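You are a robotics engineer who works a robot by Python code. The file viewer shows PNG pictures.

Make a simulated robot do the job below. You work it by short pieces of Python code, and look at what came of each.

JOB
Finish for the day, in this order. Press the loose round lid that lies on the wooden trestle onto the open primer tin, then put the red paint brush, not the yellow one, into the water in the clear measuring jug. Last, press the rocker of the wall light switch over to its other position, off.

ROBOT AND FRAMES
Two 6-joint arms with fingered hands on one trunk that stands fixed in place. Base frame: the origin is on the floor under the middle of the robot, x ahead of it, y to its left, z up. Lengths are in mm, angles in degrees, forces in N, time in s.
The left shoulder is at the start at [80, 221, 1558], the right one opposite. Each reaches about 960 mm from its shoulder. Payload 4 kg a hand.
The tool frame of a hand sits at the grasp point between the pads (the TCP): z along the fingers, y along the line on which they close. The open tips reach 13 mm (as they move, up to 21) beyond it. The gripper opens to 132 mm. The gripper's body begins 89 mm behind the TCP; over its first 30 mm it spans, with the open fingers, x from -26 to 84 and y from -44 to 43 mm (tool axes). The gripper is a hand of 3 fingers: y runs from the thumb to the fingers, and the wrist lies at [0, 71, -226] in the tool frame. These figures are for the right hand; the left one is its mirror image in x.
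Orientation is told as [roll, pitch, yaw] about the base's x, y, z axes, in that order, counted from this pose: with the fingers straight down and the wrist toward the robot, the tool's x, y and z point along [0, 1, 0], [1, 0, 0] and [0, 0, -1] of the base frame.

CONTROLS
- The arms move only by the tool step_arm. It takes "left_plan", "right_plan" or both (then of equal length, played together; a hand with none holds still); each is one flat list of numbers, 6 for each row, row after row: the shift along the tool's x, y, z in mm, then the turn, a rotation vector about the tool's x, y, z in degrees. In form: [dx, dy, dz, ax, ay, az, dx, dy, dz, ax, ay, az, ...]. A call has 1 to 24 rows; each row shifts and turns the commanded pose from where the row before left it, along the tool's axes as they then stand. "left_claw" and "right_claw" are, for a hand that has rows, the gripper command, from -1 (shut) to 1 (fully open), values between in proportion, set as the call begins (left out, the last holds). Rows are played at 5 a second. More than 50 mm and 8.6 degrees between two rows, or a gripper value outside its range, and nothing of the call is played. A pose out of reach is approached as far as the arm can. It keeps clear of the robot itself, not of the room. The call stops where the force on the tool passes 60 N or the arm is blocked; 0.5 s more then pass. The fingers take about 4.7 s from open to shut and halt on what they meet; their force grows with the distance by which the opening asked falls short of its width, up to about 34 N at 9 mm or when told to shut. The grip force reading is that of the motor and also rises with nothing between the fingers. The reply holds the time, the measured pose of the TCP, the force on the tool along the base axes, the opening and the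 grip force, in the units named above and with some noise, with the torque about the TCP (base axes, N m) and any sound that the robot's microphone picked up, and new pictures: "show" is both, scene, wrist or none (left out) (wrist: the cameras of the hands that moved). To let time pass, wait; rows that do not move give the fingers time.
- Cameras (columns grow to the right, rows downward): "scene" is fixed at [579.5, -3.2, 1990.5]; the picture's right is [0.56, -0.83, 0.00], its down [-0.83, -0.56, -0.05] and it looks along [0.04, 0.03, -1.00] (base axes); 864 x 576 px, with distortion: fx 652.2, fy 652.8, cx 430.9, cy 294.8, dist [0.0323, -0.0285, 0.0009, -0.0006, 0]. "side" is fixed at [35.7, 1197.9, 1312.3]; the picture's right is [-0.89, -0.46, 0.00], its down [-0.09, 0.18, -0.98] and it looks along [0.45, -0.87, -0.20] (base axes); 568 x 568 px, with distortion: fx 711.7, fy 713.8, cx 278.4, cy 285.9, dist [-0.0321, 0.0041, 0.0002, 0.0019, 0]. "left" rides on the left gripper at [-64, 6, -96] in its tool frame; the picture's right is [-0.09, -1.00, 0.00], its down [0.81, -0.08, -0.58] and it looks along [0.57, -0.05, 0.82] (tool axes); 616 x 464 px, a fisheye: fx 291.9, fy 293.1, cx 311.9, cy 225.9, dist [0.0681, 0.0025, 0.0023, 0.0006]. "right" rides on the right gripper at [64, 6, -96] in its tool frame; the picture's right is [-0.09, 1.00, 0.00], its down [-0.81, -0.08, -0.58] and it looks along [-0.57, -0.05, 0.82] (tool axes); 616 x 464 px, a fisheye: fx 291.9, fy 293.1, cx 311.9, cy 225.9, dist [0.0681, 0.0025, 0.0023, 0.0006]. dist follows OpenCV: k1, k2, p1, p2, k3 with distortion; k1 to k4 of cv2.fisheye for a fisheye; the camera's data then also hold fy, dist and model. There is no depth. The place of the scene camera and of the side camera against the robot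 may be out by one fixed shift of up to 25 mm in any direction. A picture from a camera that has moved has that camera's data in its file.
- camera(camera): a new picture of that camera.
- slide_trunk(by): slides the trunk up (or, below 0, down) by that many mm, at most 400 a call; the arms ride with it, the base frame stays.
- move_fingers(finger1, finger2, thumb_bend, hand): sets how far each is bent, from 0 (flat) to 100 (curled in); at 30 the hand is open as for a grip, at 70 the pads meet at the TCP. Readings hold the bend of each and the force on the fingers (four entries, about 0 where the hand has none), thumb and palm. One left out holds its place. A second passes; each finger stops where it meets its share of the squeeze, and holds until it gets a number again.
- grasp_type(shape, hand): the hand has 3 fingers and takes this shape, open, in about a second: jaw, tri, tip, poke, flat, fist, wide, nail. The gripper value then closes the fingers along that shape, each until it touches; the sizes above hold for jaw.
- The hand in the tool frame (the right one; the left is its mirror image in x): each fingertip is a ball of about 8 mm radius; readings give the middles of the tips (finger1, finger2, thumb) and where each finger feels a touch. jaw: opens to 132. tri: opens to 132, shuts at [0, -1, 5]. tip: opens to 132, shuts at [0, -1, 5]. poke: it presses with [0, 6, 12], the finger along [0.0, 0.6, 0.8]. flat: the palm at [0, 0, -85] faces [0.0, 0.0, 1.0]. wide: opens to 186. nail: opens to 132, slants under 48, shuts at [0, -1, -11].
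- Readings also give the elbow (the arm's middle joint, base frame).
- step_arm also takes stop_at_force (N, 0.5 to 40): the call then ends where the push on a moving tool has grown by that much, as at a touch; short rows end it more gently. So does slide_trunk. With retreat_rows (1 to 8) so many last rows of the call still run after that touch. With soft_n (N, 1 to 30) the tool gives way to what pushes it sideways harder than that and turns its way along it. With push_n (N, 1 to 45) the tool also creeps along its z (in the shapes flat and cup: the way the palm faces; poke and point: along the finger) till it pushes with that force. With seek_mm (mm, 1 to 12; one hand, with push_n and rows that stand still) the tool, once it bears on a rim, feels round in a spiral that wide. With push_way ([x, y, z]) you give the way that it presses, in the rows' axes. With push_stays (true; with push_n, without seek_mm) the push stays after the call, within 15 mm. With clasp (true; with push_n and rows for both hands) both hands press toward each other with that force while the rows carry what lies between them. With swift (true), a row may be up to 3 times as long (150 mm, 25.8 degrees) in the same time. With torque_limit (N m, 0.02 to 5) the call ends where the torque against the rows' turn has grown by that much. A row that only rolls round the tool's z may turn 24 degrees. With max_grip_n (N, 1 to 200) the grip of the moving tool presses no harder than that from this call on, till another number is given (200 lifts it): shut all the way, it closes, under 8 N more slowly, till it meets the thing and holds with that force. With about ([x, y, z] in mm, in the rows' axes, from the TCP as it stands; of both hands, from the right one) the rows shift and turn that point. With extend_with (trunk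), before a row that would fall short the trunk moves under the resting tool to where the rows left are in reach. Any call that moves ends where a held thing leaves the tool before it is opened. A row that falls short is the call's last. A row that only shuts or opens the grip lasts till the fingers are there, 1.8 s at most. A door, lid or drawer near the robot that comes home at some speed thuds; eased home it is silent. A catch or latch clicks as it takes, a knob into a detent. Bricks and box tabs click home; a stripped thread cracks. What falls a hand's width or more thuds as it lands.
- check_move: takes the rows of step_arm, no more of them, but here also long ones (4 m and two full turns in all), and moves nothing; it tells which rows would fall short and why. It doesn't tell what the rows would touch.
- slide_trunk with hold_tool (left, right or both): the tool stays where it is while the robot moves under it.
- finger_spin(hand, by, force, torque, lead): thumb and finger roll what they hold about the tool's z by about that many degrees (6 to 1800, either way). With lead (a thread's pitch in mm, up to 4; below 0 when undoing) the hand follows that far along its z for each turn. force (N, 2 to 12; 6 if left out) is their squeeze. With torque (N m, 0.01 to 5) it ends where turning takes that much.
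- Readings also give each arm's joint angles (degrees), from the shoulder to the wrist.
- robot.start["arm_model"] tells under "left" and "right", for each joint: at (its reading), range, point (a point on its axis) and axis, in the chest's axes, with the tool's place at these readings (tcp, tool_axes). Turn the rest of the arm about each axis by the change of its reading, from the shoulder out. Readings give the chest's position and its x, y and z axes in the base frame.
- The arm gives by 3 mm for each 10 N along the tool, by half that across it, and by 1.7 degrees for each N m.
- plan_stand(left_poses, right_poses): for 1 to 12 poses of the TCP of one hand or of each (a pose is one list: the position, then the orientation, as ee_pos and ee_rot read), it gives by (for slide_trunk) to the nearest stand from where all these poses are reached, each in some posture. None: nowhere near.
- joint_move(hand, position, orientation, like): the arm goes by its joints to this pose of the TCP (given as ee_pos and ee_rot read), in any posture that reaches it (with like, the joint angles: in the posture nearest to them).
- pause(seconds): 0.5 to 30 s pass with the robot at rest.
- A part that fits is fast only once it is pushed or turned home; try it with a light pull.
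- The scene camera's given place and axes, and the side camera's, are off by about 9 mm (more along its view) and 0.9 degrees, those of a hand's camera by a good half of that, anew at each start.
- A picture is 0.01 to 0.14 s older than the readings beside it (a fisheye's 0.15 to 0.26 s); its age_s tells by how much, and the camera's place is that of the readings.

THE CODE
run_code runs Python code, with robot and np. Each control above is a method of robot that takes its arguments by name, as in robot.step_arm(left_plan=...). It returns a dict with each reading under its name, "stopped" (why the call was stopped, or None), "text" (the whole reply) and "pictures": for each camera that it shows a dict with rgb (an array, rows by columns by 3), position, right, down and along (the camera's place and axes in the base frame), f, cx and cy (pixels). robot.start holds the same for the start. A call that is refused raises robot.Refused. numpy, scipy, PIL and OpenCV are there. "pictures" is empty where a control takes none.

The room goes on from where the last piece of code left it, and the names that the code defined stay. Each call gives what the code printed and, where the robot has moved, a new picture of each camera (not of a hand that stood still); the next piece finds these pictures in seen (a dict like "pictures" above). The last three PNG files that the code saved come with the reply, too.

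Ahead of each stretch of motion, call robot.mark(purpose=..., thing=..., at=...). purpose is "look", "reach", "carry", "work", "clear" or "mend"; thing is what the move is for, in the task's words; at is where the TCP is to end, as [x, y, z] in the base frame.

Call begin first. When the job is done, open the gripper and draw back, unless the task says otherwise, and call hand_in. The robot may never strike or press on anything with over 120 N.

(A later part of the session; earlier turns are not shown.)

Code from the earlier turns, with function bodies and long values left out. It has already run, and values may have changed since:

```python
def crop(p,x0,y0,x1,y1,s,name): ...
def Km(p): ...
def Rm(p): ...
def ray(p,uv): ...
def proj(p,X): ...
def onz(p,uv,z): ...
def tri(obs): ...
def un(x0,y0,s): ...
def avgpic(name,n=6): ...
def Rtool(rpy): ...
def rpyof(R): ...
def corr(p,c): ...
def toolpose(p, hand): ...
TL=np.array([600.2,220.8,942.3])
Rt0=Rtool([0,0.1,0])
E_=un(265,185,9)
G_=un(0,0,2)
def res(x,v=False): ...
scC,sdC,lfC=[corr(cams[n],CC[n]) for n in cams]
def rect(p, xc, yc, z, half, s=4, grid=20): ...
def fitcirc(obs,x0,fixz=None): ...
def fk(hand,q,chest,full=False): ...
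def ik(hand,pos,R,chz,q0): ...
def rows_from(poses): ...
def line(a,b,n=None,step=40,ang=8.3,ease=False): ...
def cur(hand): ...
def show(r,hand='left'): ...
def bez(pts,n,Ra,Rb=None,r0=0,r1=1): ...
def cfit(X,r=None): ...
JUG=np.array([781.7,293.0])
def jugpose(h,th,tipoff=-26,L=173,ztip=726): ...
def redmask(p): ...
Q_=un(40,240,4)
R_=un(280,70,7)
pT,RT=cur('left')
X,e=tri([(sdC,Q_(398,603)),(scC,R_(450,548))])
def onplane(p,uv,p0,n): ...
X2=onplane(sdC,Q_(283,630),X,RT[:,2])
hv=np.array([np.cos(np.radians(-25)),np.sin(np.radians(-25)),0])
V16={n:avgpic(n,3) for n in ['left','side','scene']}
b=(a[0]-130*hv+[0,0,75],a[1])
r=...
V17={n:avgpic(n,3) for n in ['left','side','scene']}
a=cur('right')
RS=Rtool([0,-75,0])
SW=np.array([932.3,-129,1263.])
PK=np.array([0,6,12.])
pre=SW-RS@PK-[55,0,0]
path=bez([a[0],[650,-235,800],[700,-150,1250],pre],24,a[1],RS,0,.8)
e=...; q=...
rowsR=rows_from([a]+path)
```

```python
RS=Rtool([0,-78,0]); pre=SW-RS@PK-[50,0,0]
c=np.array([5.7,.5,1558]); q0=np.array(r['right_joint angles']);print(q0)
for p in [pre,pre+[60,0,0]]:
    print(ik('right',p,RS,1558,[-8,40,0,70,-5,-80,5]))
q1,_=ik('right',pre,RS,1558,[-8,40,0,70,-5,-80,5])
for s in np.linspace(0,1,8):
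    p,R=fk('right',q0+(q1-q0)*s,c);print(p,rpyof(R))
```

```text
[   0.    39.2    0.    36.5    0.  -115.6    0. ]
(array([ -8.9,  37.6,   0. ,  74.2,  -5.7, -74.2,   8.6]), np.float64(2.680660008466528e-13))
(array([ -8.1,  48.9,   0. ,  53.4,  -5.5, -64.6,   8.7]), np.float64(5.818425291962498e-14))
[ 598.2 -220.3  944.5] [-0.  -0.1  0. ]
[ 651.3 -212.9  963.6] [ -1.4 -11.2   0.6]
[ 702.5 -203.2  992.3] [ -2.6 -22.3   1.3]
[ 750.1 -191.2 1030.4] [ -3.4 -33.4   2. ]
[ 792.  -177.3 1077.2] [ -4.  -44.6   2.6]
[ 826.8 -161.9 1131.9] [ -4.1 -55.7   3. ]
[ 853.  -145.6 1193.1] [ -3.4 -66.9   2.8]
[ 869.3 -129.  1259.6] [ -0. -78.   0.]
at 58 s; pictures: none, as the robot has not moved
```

```python
robot.mark(purpose='reach',thing='rocker of the wall light switch',at=[float(v) for v in SW-RS@PK])
r=robot.slide_trunk(by=380); print(r['stopped'],r['left_ee_pos'],r['right_ee_pos'])
r=robot.grasp_type(shape='poke',hand='right'); show(r,'right')
a=cur('right')
path=bez([a[0],[730,-205,985],[850,-165,1120],pre],16,a[1],RS)
rowsR=rows_from([a]+path)
c=robot.check_move(right_plan=rowsR);print(c['text'])
if 'every row' in c['text']:
    r=robot.step_arm(right_plan=rowsR); show(r,'right')
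V18={n:avgpic(n,3) for n in ['right','side','scene']}
print(cur('right')[0],rpyof(cur('right')[1]))
crop(V18['side'],140,110,280,230,7,'a.png')
crop(V18['scene'],610,60,780,230,6,'b.png')
crop(V18['right'],0,0,616,464,2,'c.png')
```

```text
None [686.2, 338.6, 1344.8] [600.6, -220.2, 942.4]
stopped: None
t: 64.9
right_ee_pos: [600.4, -220.4, 942.7]
right_ee_rot: [0.0, 0.0, 0.0]
right_contact_force: [0.3, 0.2, -0.5]
right_ft_torque: [0.01, 0.01, -0.05]
right_finger_gap: 0.0
right_finger_force: 0.0
right_shape: poke
right_bend: [74.0, 74.0, 80.0]
right_finger forces: [0.0, 0.0, 0.0, 0.1, 0.0, 0.0]
right_fingertips: [[11.9, 14.8, -21.6], [-11.4, 14.1, -21.6], [0.6, 23.3, -13.3]]
right_joint angles: [0.0, 38.9, 0.0, 37.0, 0.0, -115.9, 0.0]
right_elbow: [347.2, -222.4, 1286.3]
trunk travel left (down, up): [-811.0, 29.0]
chest position: [4.3, 0.2, 1557.6]
every row is in reach
right fingertips at the last pose, as now bent (base frame): [[849.0, -116.0, 1278.0], [849.0, -140.0, 1278.0], [858.0, -128.0, 1287.0]]
stopped: None
t: 69.4
right_ee_pos: [868.5, -129.2, 1261.7]
right_ee_rot: [1.1, -77.8, -1.1]
right_contact_force: [0.0, 0.1, -0.2]
right_ft_torque: [-0.01, -0.03, -0.01]
right_finger_gap: 0.0
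right_finger_force: 0.1
right_shape: poke
right_bend: [74.0, 74.0, 86.0]
right_finger forces: [0.0, 0.0, 0.0, 0.1, 0.0, 0.0]
right_fingertips: [[11.9, 14.7, -23.7], [-12.5, 14.8, -24.3], [0.6, 25.2, -17.2]]
right_joint angles: [-9.0, 36.9, 0.0, 76.4, -5.6, -75.6, 8.7]
right_elbow: [331.1, -177.7, 1281.7]
right joints allow a turn about the tool's z of: [160.0, -180.0]
trunk travel left (down, up): [-811.0, 29.0]
chest position: [4.4, 0.6, 1557.6]
[ 867.5 -128.8 1262.4] [  0.8 -77.8  -0.9]
at 69 s; pictures: scene, right, left, side, a.png, b.png, c.png
```

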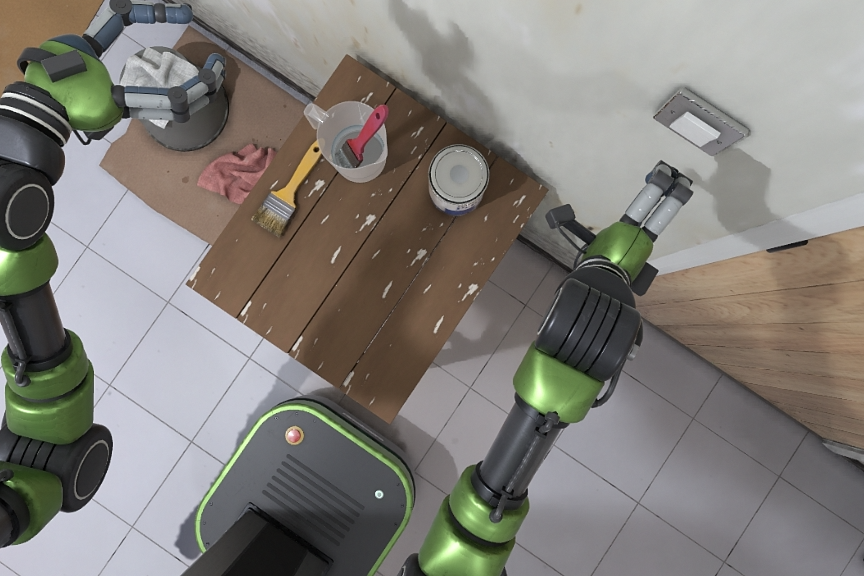

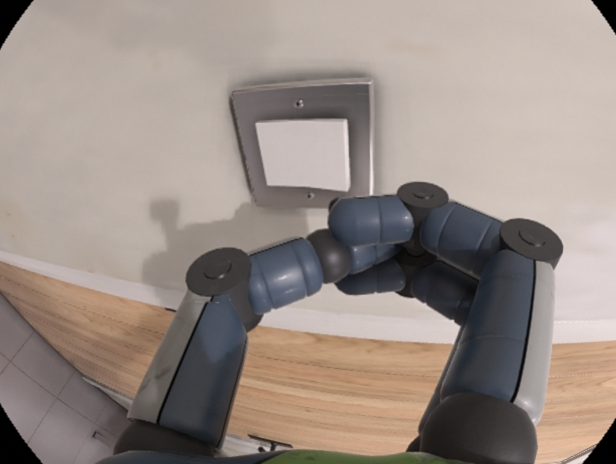

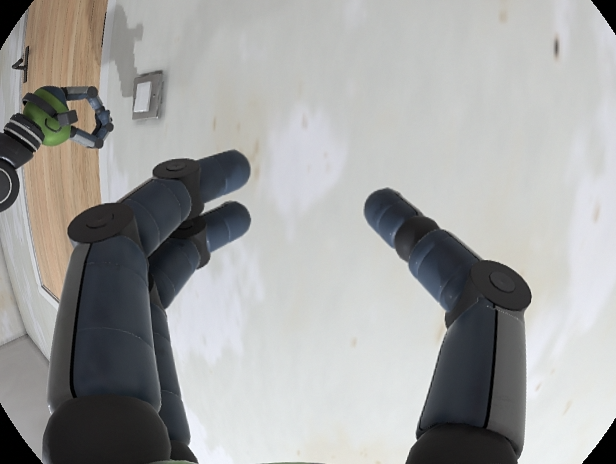

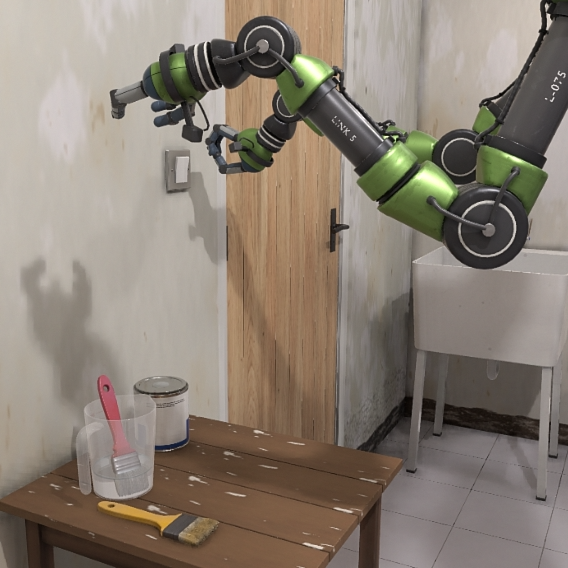

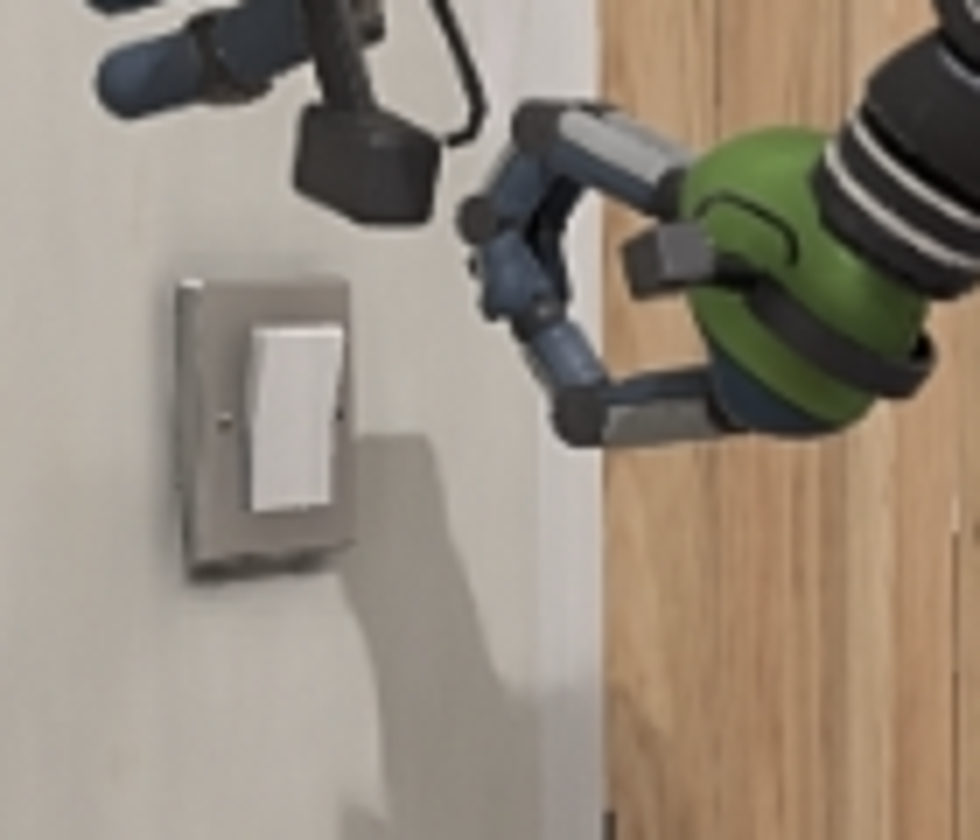

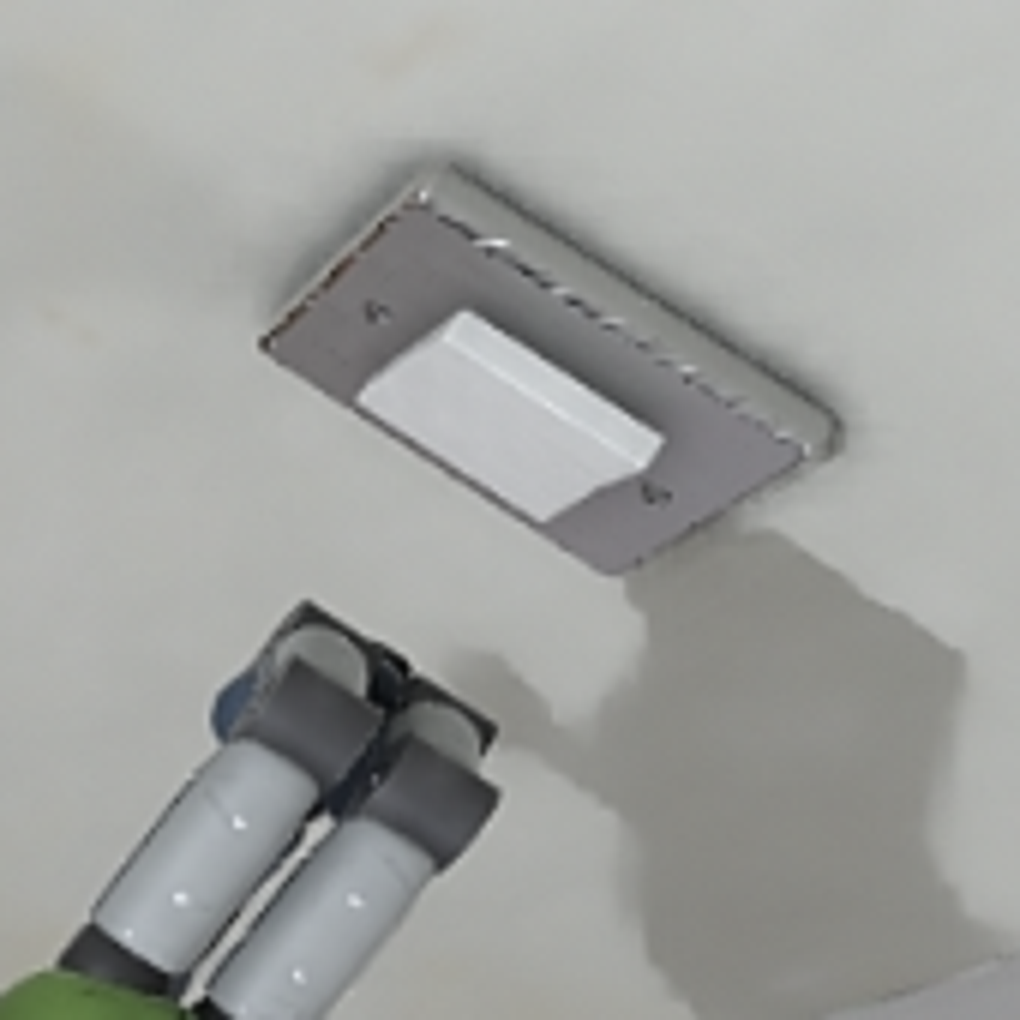

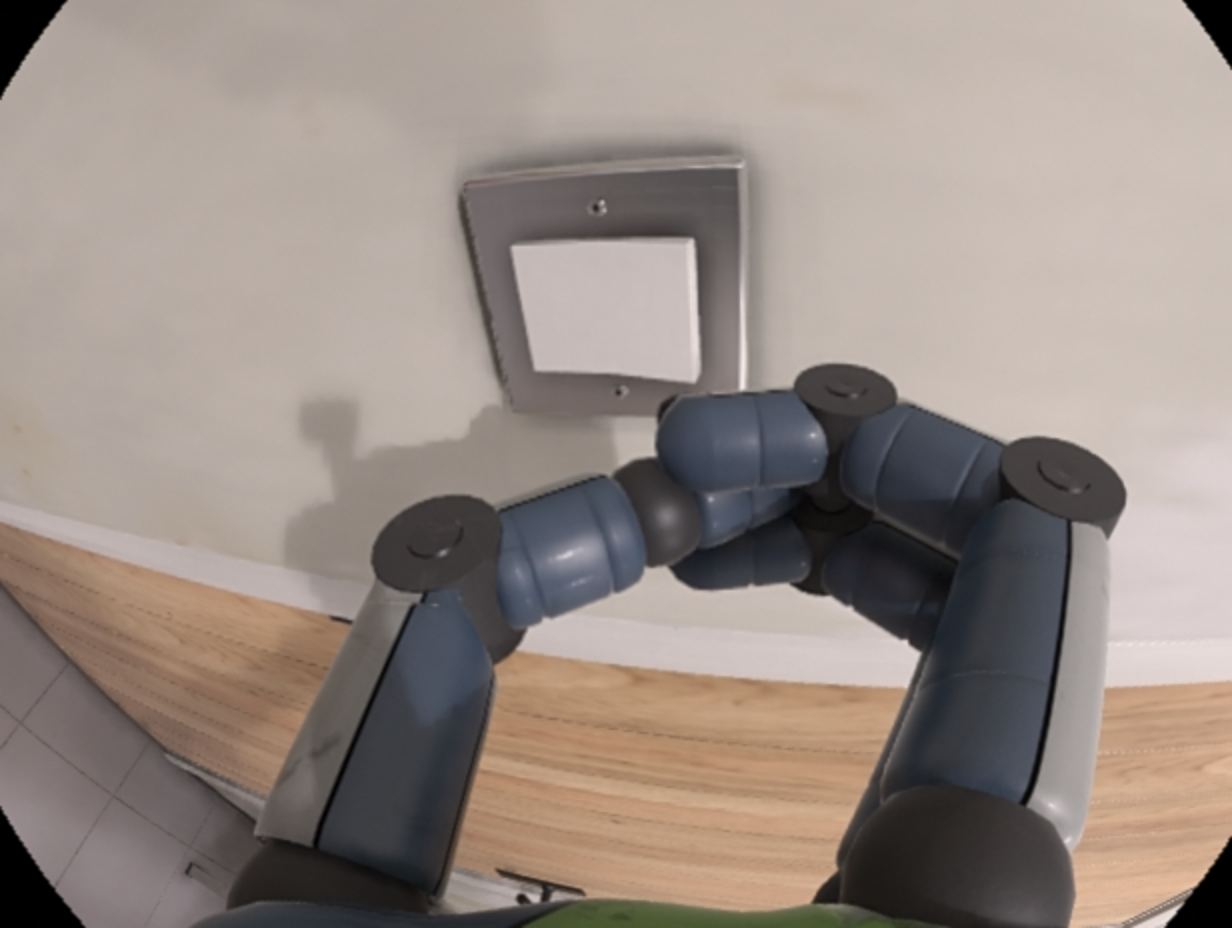

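```python
robot.mark(purpose='mend',thing='rocker of the wall light switch',at=[868,-129,1262])
r=robot.move_fingers(thumb_bend=66,hand='right'); show(r,'right')
V19={n:avgpic(n,3) for n in ['right','side','scene']}
print(cur('right')[0],rpyof(cur('right')[1]))
for n,uv,x in [('topL',(688,239),931),('topR',(695,382),931),('botL',(511,245),937.5),('botR',(535,371),937.5),('scrL',(597,208),941),('scrR',(620,391),941)]:
    print(n,onplane(V18['right'],G_(*uv),np.array([x,0,0]),np.array([1.,0,0])))
crop(V19['side'],140,110,280,230,7,'a.png')
crop(V19['scene'],610,60,780,230,6,'b.png')
crop(V19['right'],0,0,616,464,2,'c.png')
```

```text
stopped: None
t: 70.7
right_ee_pos: [868.5, -129.3, 1261.6]
right_ee_rot: [1.1, -77.8, -1.2]
right_contact_force: [-0.4, -0.7, -0.2]
right_mean force: [0.02, 0.29, -0.01]
right_ft_torque: [0.01, -0.02, 0.03]
right_finger_gap: 1.2
right_finger_force: 0.1
right_shape: fingers
right_bend: [76.0, 76.0, 92.0]
right_finger forces: [0.0, 0.1, 0.0, 0.0, 0.0, 0.1]
right_fingertips: [[11.8, 12.4, -24.4], [-11.9, 12.8, -24.1], [-0.4, 21.2, -18.1]]
right_joint angles: [-9.0, 36.9, 0.0, 76.4, -5.6, -75.6, 8.7]
right_elbow: [331.1, -177.7, 1281.7]
trunk travel left (down, up): [-811.0, 29.0]
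chest position: [4.4, 0.6, 1557.6]
[ 867.6 -128.8 1262.2] [  0.8 -77.8  -0.9]
topL [ 931.  -106.5 1268.7]
topR [ 931.  -150.6 1268.8]
botL [ 937.5 -107.5 1214.2]
botR [ 937.5 -151.  1214.3]
scrL [ 941.   -98.9 1241.5]
scrR [ 941.  -160.1 1242.1]
at 71 s; pictures: scene, side, a.png, b.png, c.png
```

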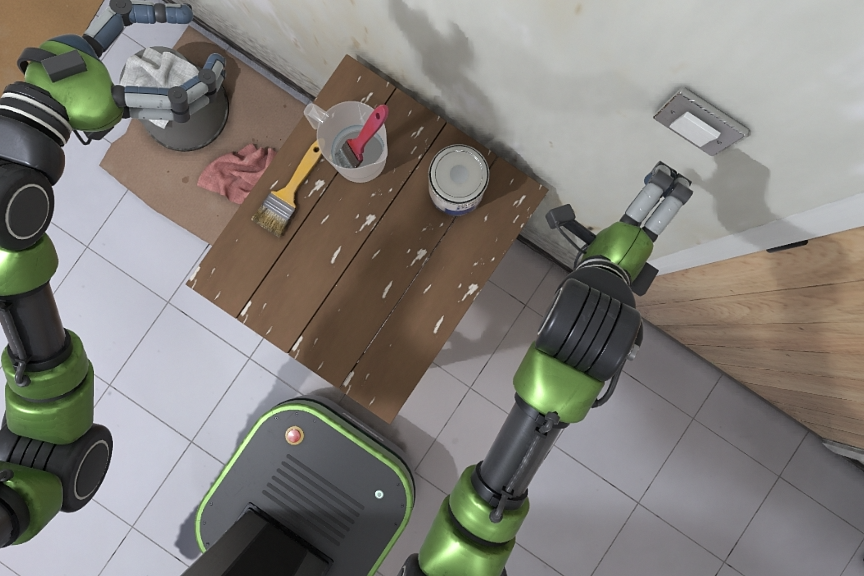

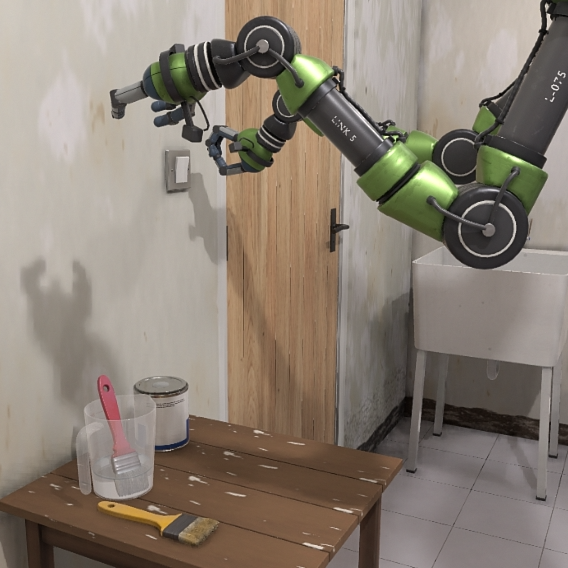

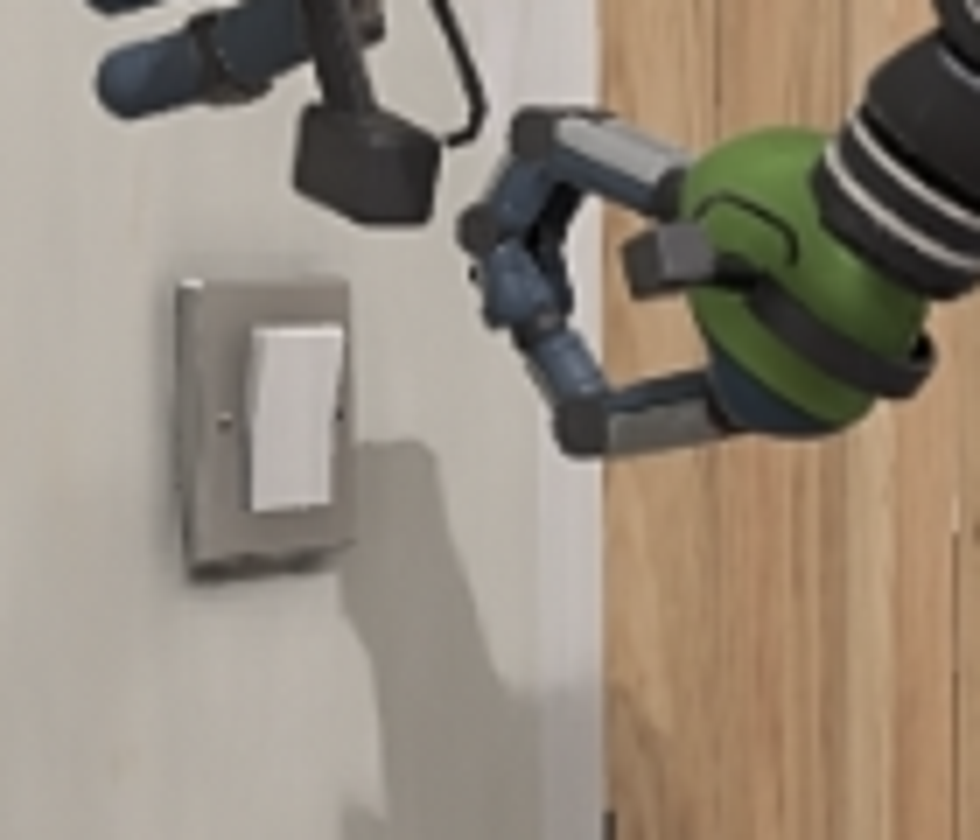

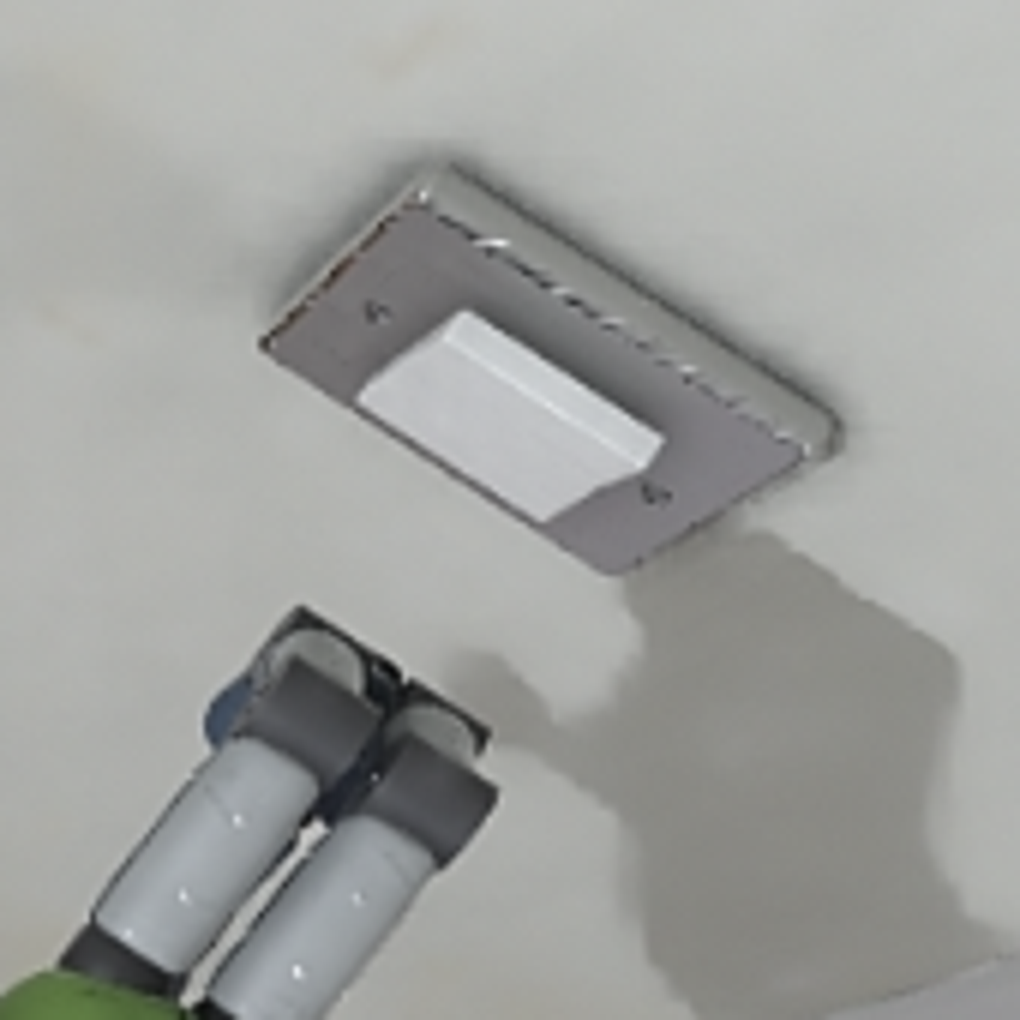

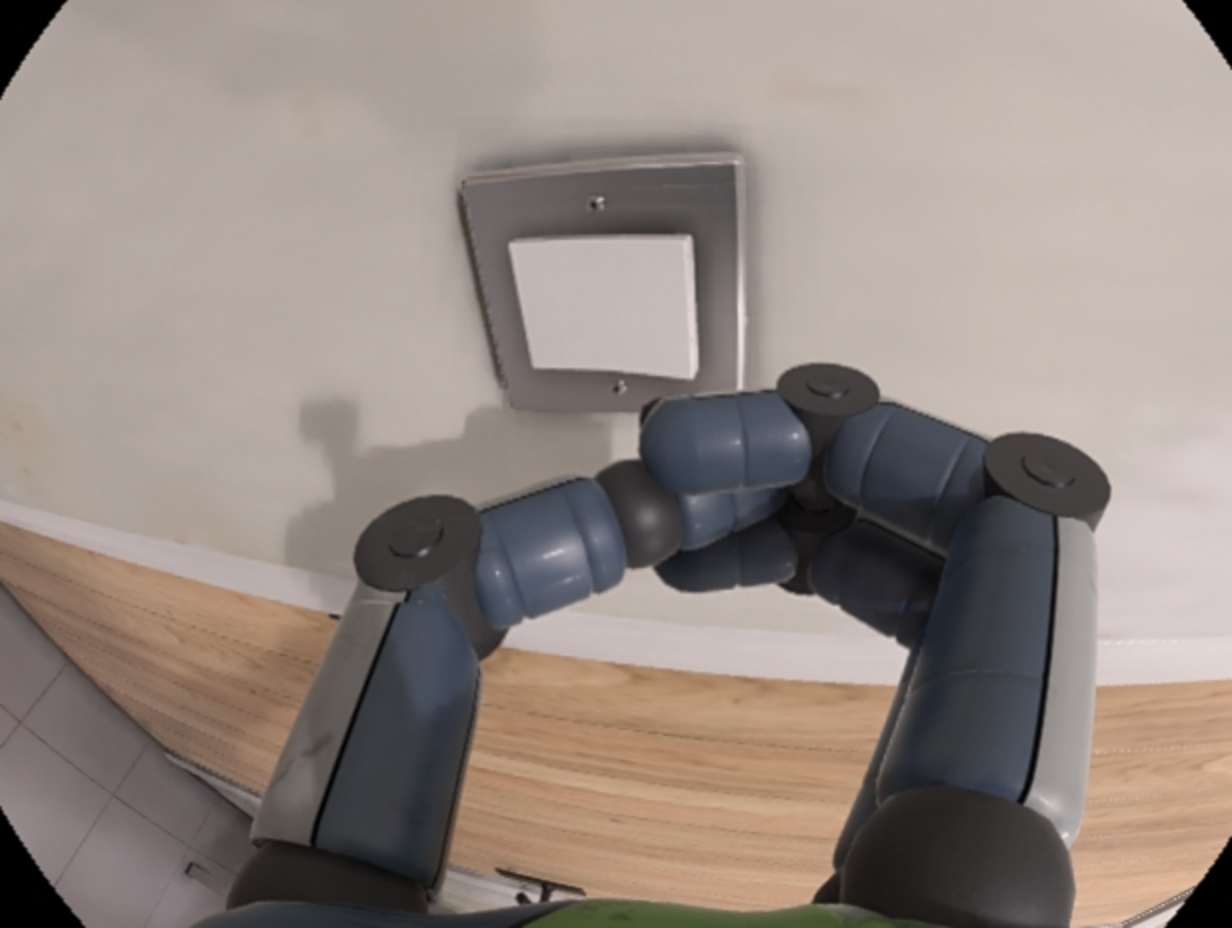

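```python
r=robot.move_fingers(finger1=50,finger2=50,thumb_bend=48,hand='right'); show(r,'right')
V20={n:avgpic(n,3) for n in ['right','side']}
crop(V20['side'],140,110,280,230,7,'a.png')
crop(V20['right'],0,0,616,464,2,'c.png')
```

```text
stopped: None
t: 72.1
right_ee_pos: [868.5, -129.3, 1261.6]
right_ee_rot: [1.1, -77.8, -1.2]
right_contact_force: [0.0, 0.7, -0.9]
right_mean force: [-0.03, 0.0, -0.21]
right_ft_torque: [0.02, 0.03, -0.01]
right_finger_gap: 0.0
right_finger_force: 0.0
right_shape: fingers
right_bend: [76.0, 76.0, 85.0]
right_finger forces: [0.1, 0.0, 0.1, 0.0, 0.0, 0.1]
right_fingertips: [[11.9, 6.0, -12.9], [-11.6, 6.2, -13.1], [0.5, 12.8, -9.3]]
right_joint angles: [-9.0, 36.9, 0.0, 76.4, -5.6, -75.6, 8.7]
right_elbow: [331.1, -177.7, 1281.7]
trunk travel left (down, up): [-811.0, 29.0]
chest position: [4.4, 0.6, 1557.6]
at 72 s; pictures: scene, side, a.png, c.png
```

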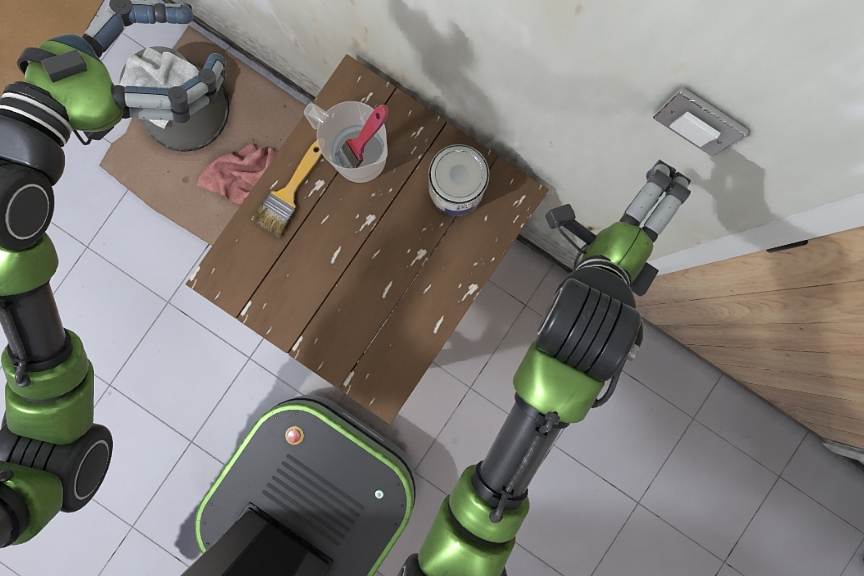

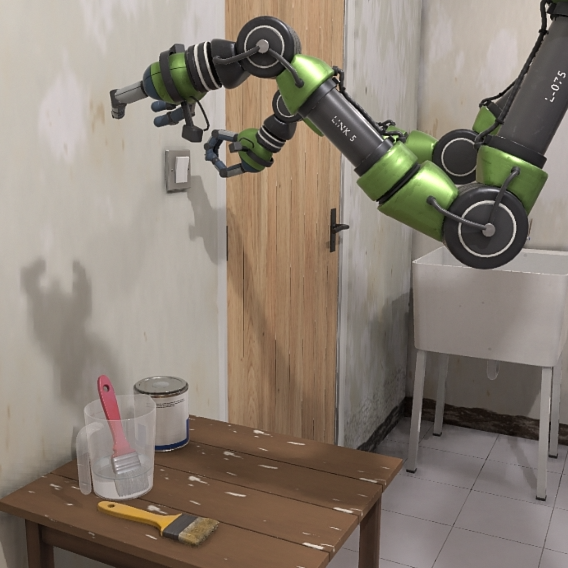

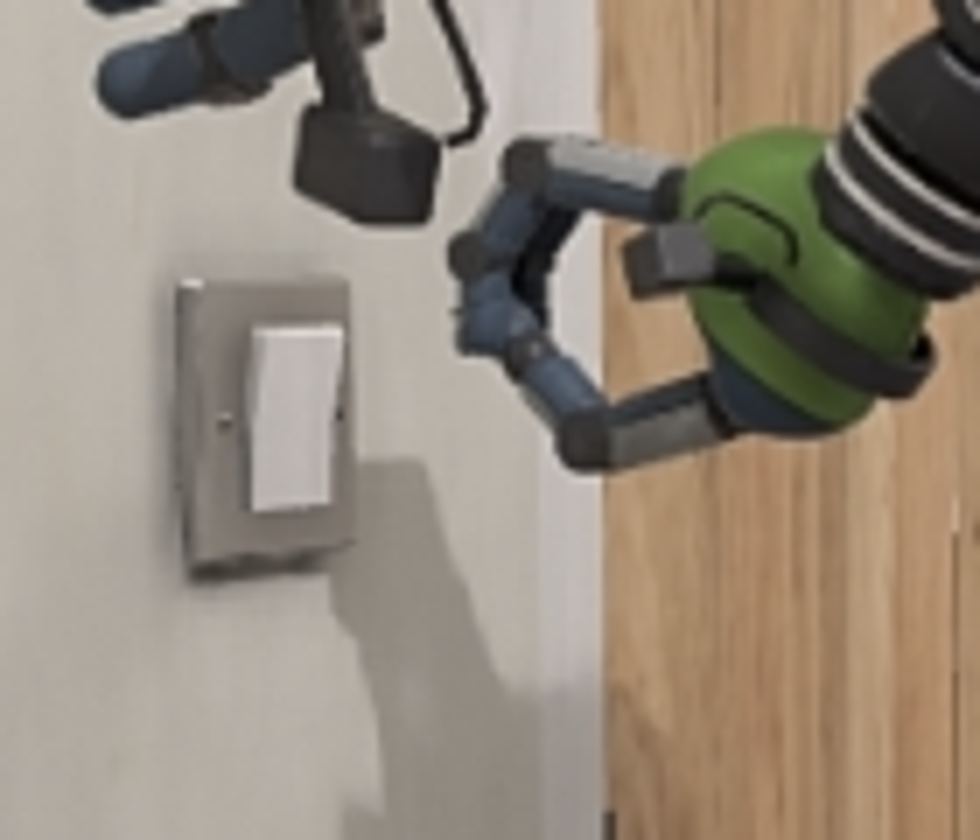

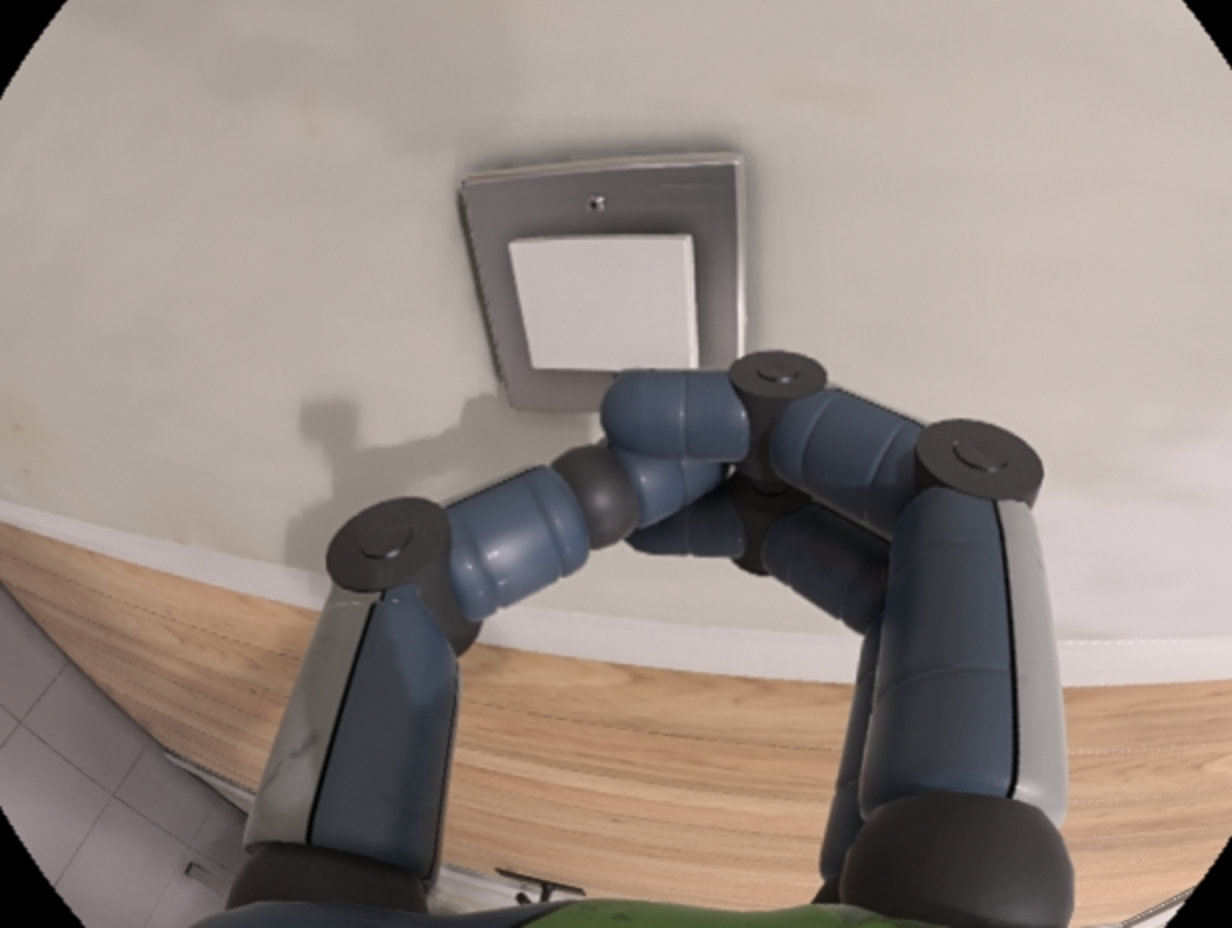

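```python
r=robot.grasp_type(shape='jaw',hand='right'); show(r,'right')
V21={n:avgpic(n,3) for n in ['right','side']}
crop(V21['side'],140,110,280,230,7,'a.png')
crop(V21['right'],0,0,616,464,2,'c.png')
```

```text
stopped: None
t: 73.0
right_ee_pos: [868.5, -129.3, 1261.6]
right_ee_rot: [1.1, -77.8, -1.2]
right_contact_force: [0.0, 0.7, -0.5]
right_ft_torque: [-0.01, -0.01, 0.0]
right_finger_gap: 131.7
right_finger_force: 0.0
right_shape: jaw
right_bend: [30.0, 30.0, 23.0]
right_finger forces: [0.0, 0.0, 0.0, 0.1, 0.0, 0.0]
right_fingertips: [[11.8, 73.6, 5.8], [-12.2, 73.3, 6.5], [0.4, -74.6, 5.2]]
right_joint angles: [-9.0, 36.9, 0.0, 76.4, -5.6, -75.6, 8.7]
right_elbow: [331.1, -177.7, 1281.7]
trunk travel left (down, up): [-811.0, 29.0]
chest position: [4.4, 0.6, 1557.6]
at 73 s; pictures: scene, right, side, a.png, c.png
```

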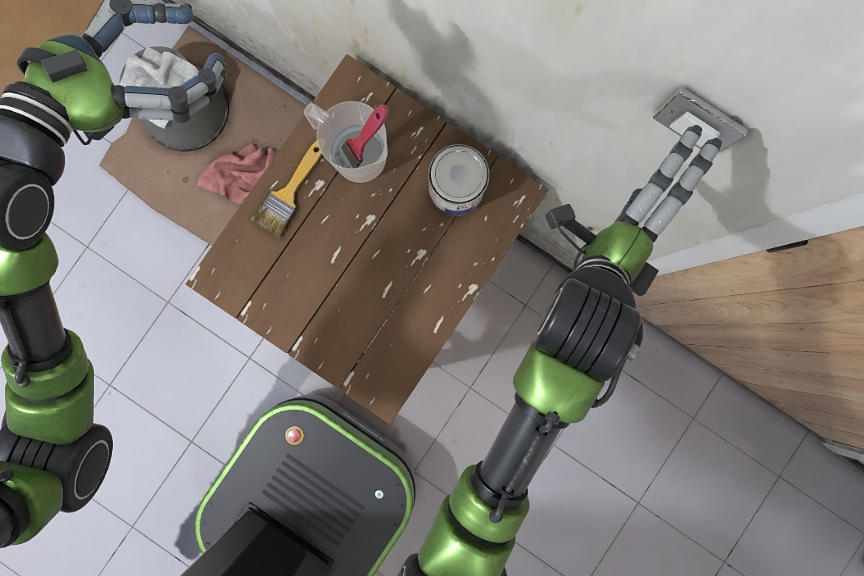

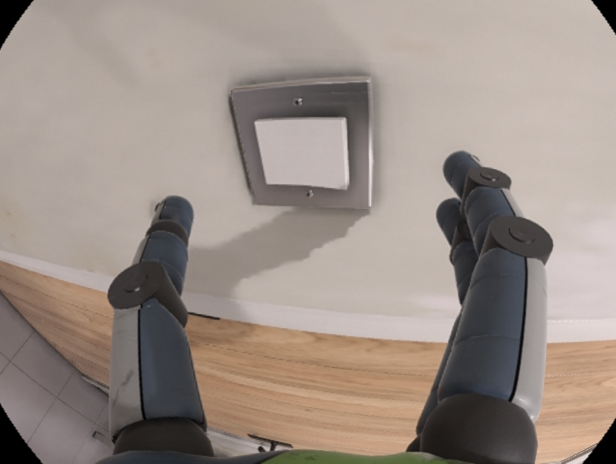

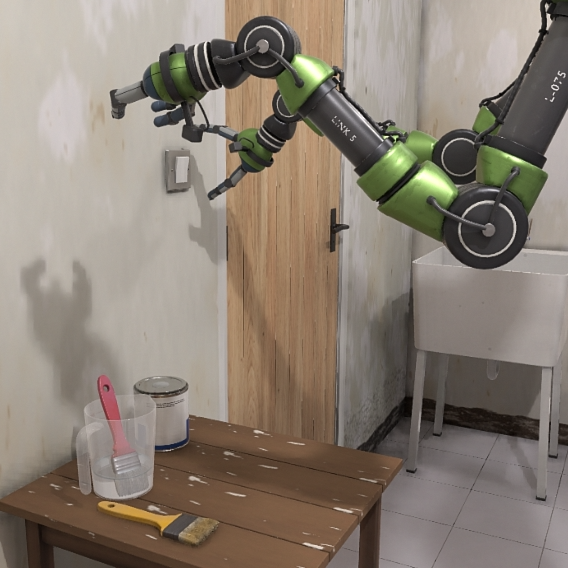

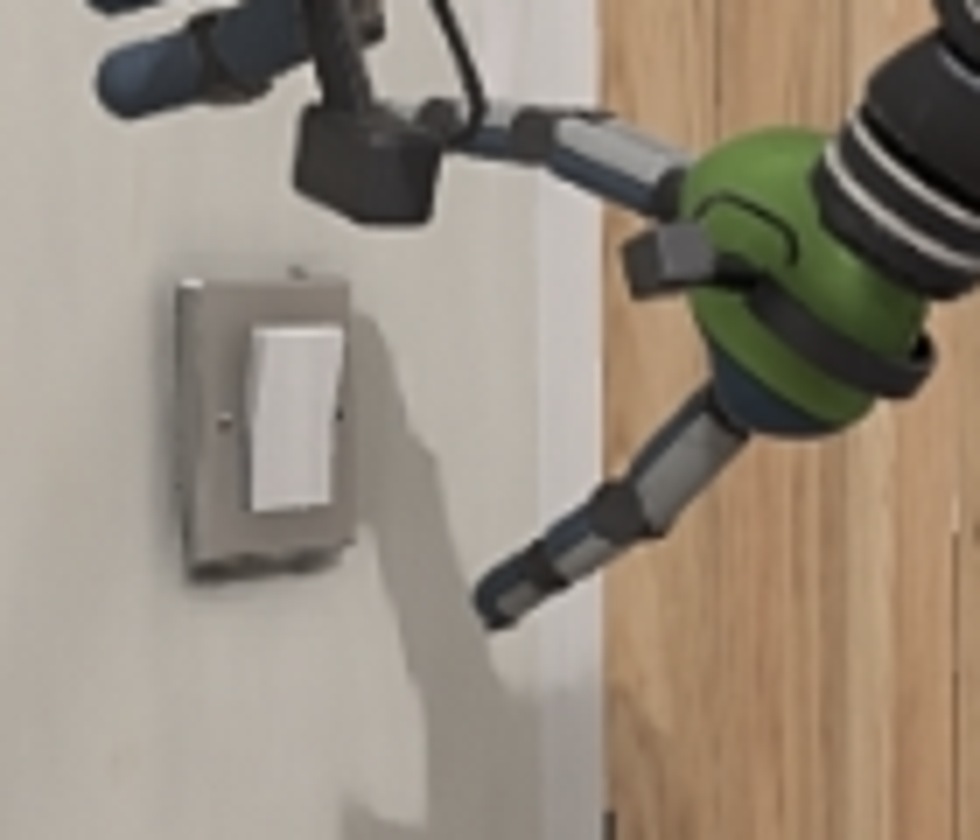

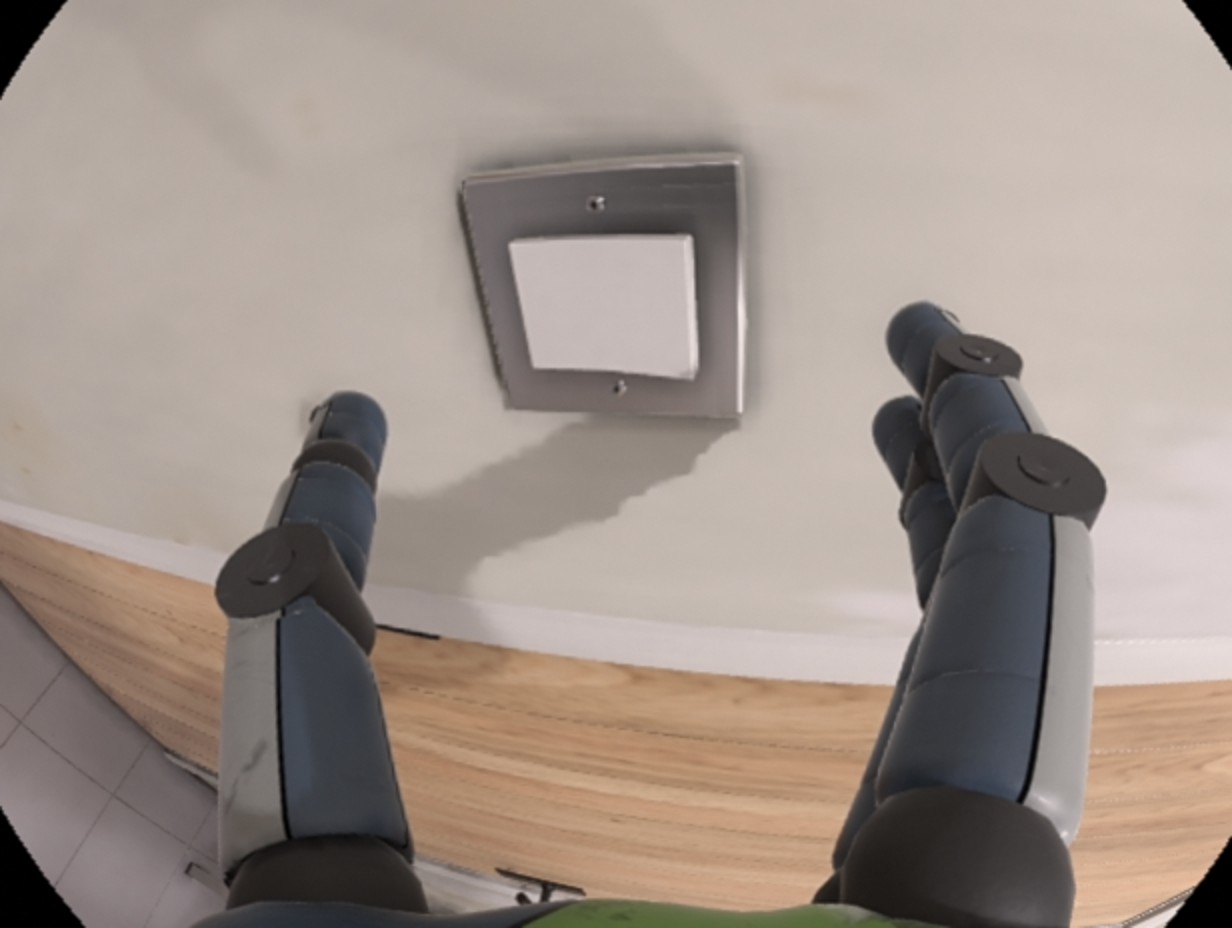

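```python
a=cur('right'); tipm=np.array([-0.2,73.5,5.8])
b=(np.array([915,-128.8,1261.5])-a[1]@tipm,a[1])
robot.mark(purpose='reach',thing='rocker of the wall light switch',at=[float(v) for v in b[0]])
r=robot.step_arm(right_plan=rows_from([a]+line(a,b,n=5,ease=True))); show(r,'right')
a=cur('right'); tp=a[0]+a[1]@np.mean(r['right_fingertips'][:2],0); print('tips',tp)
if abs(tp[2]-1261.5)<4 and abs(tp[1]+128.8)<4 and r['stopped'] is None:
    b=(a[0]+[24,0,0],a[1])
    robot.mark(purpose='work',thing='rocker of the wall light switch',at=[float(v) for v in a[0]+[15,0,0]])
    r=robot.step_arm(right_plan=rows_from([a]+line(a,b,n=10)),stop_at_force=10); show(r,'right')
V22={n:avgpic(n,3) for n in ['right','side','scene']}
crop(V22['side'],140,130,260,250,7,'a.png')
crop(V22['scene'],610,60,780,230,6,'b.png')
```

```text
stopped: None
t: 74.5
right_ee_pos: [892.5, -129.4, 1190.4]
right_ee_rot: [1.1, -77.9, -1.2]
right_contact_force: [-0.5, 0.0, 0.9]
right_ft_torque: [-0.01, -0.01, -0.01]
right_finger_gap: 131.7
right_finger_force: 0.0
right_shape: jaw
right_bend: [29.0, 29.0, 30.0]
right_finger forces: [0.1, 0.0, 0.0, 0.0, 0.0, 0.0]
right_fingertips: [[11.4, 73.2, 4.8], [-12.4, 73.7, 5.0], [-0.4, -75.3, 3.8]]
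right_joint angles: [-8.6, 39.1, 0.0, 60.3, -5.8, -61.7, 9.8]
right_elbow: [341.3, -182.5, 1291.9]
right joints allow a turn about the tool's z of: [150.0, -170.0]
trunk travel left (down, up): [-811.0, 29.0]
chest position: [4.7, 0.5, 1557.6]
tips [ 912.3 -129.9 1261.6]
stopped: stopped in row 10 (right hand): the force on the tool changed by as much as was asked; the commanded pose now lies on the row's line, as far along as the tool got
t: 77.1
right_ee_pos: [908.7, -127.5, 1187.2]
right_ee_rot: [0.8, -79.0, -0.9]
right_contact_force: [-3.2, -0.9, 0.3]
right_ft_torque: [0.05, -0.23, 0.0]
right_finger_gap: 131.6
right_finger_force: 0.1
right_shape: jaw
right_bend: [30.0, 30.0, 30.0]
right_finger forces: [1.5, 1.4, 0.0, 0.1, 0.0, 0.0]
right_fingertips: [[11.4, 73.2, 4.8], [-12.4, 73.7, 5.0], [-0.4, -75.3, 3.8]]
right_touch: [[12.2, 75.1, 12.3], [-12.4, 74.2, 12.0], -]
right_joint angles: [-8.5, 42.1, 0.0, 53.8, -6.2, -57.2, 10.1]
right_elbow: [358.0, -178.2, 1305.7]
right joints allow a turn about the tool's z of: [150.0, -170.0]
trunk travel left (down, up): [-810.0, 30.0]
chest position: [4.1, 0.5, 1557.6]
heard: click
stopped in row 10 (right hand): the force on the tool changed by as much as was asked; the commanded pose now lies on the row's line, as far along as the tool got
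at 77 s; pictures: scene, right, side, a.png, b.png
```

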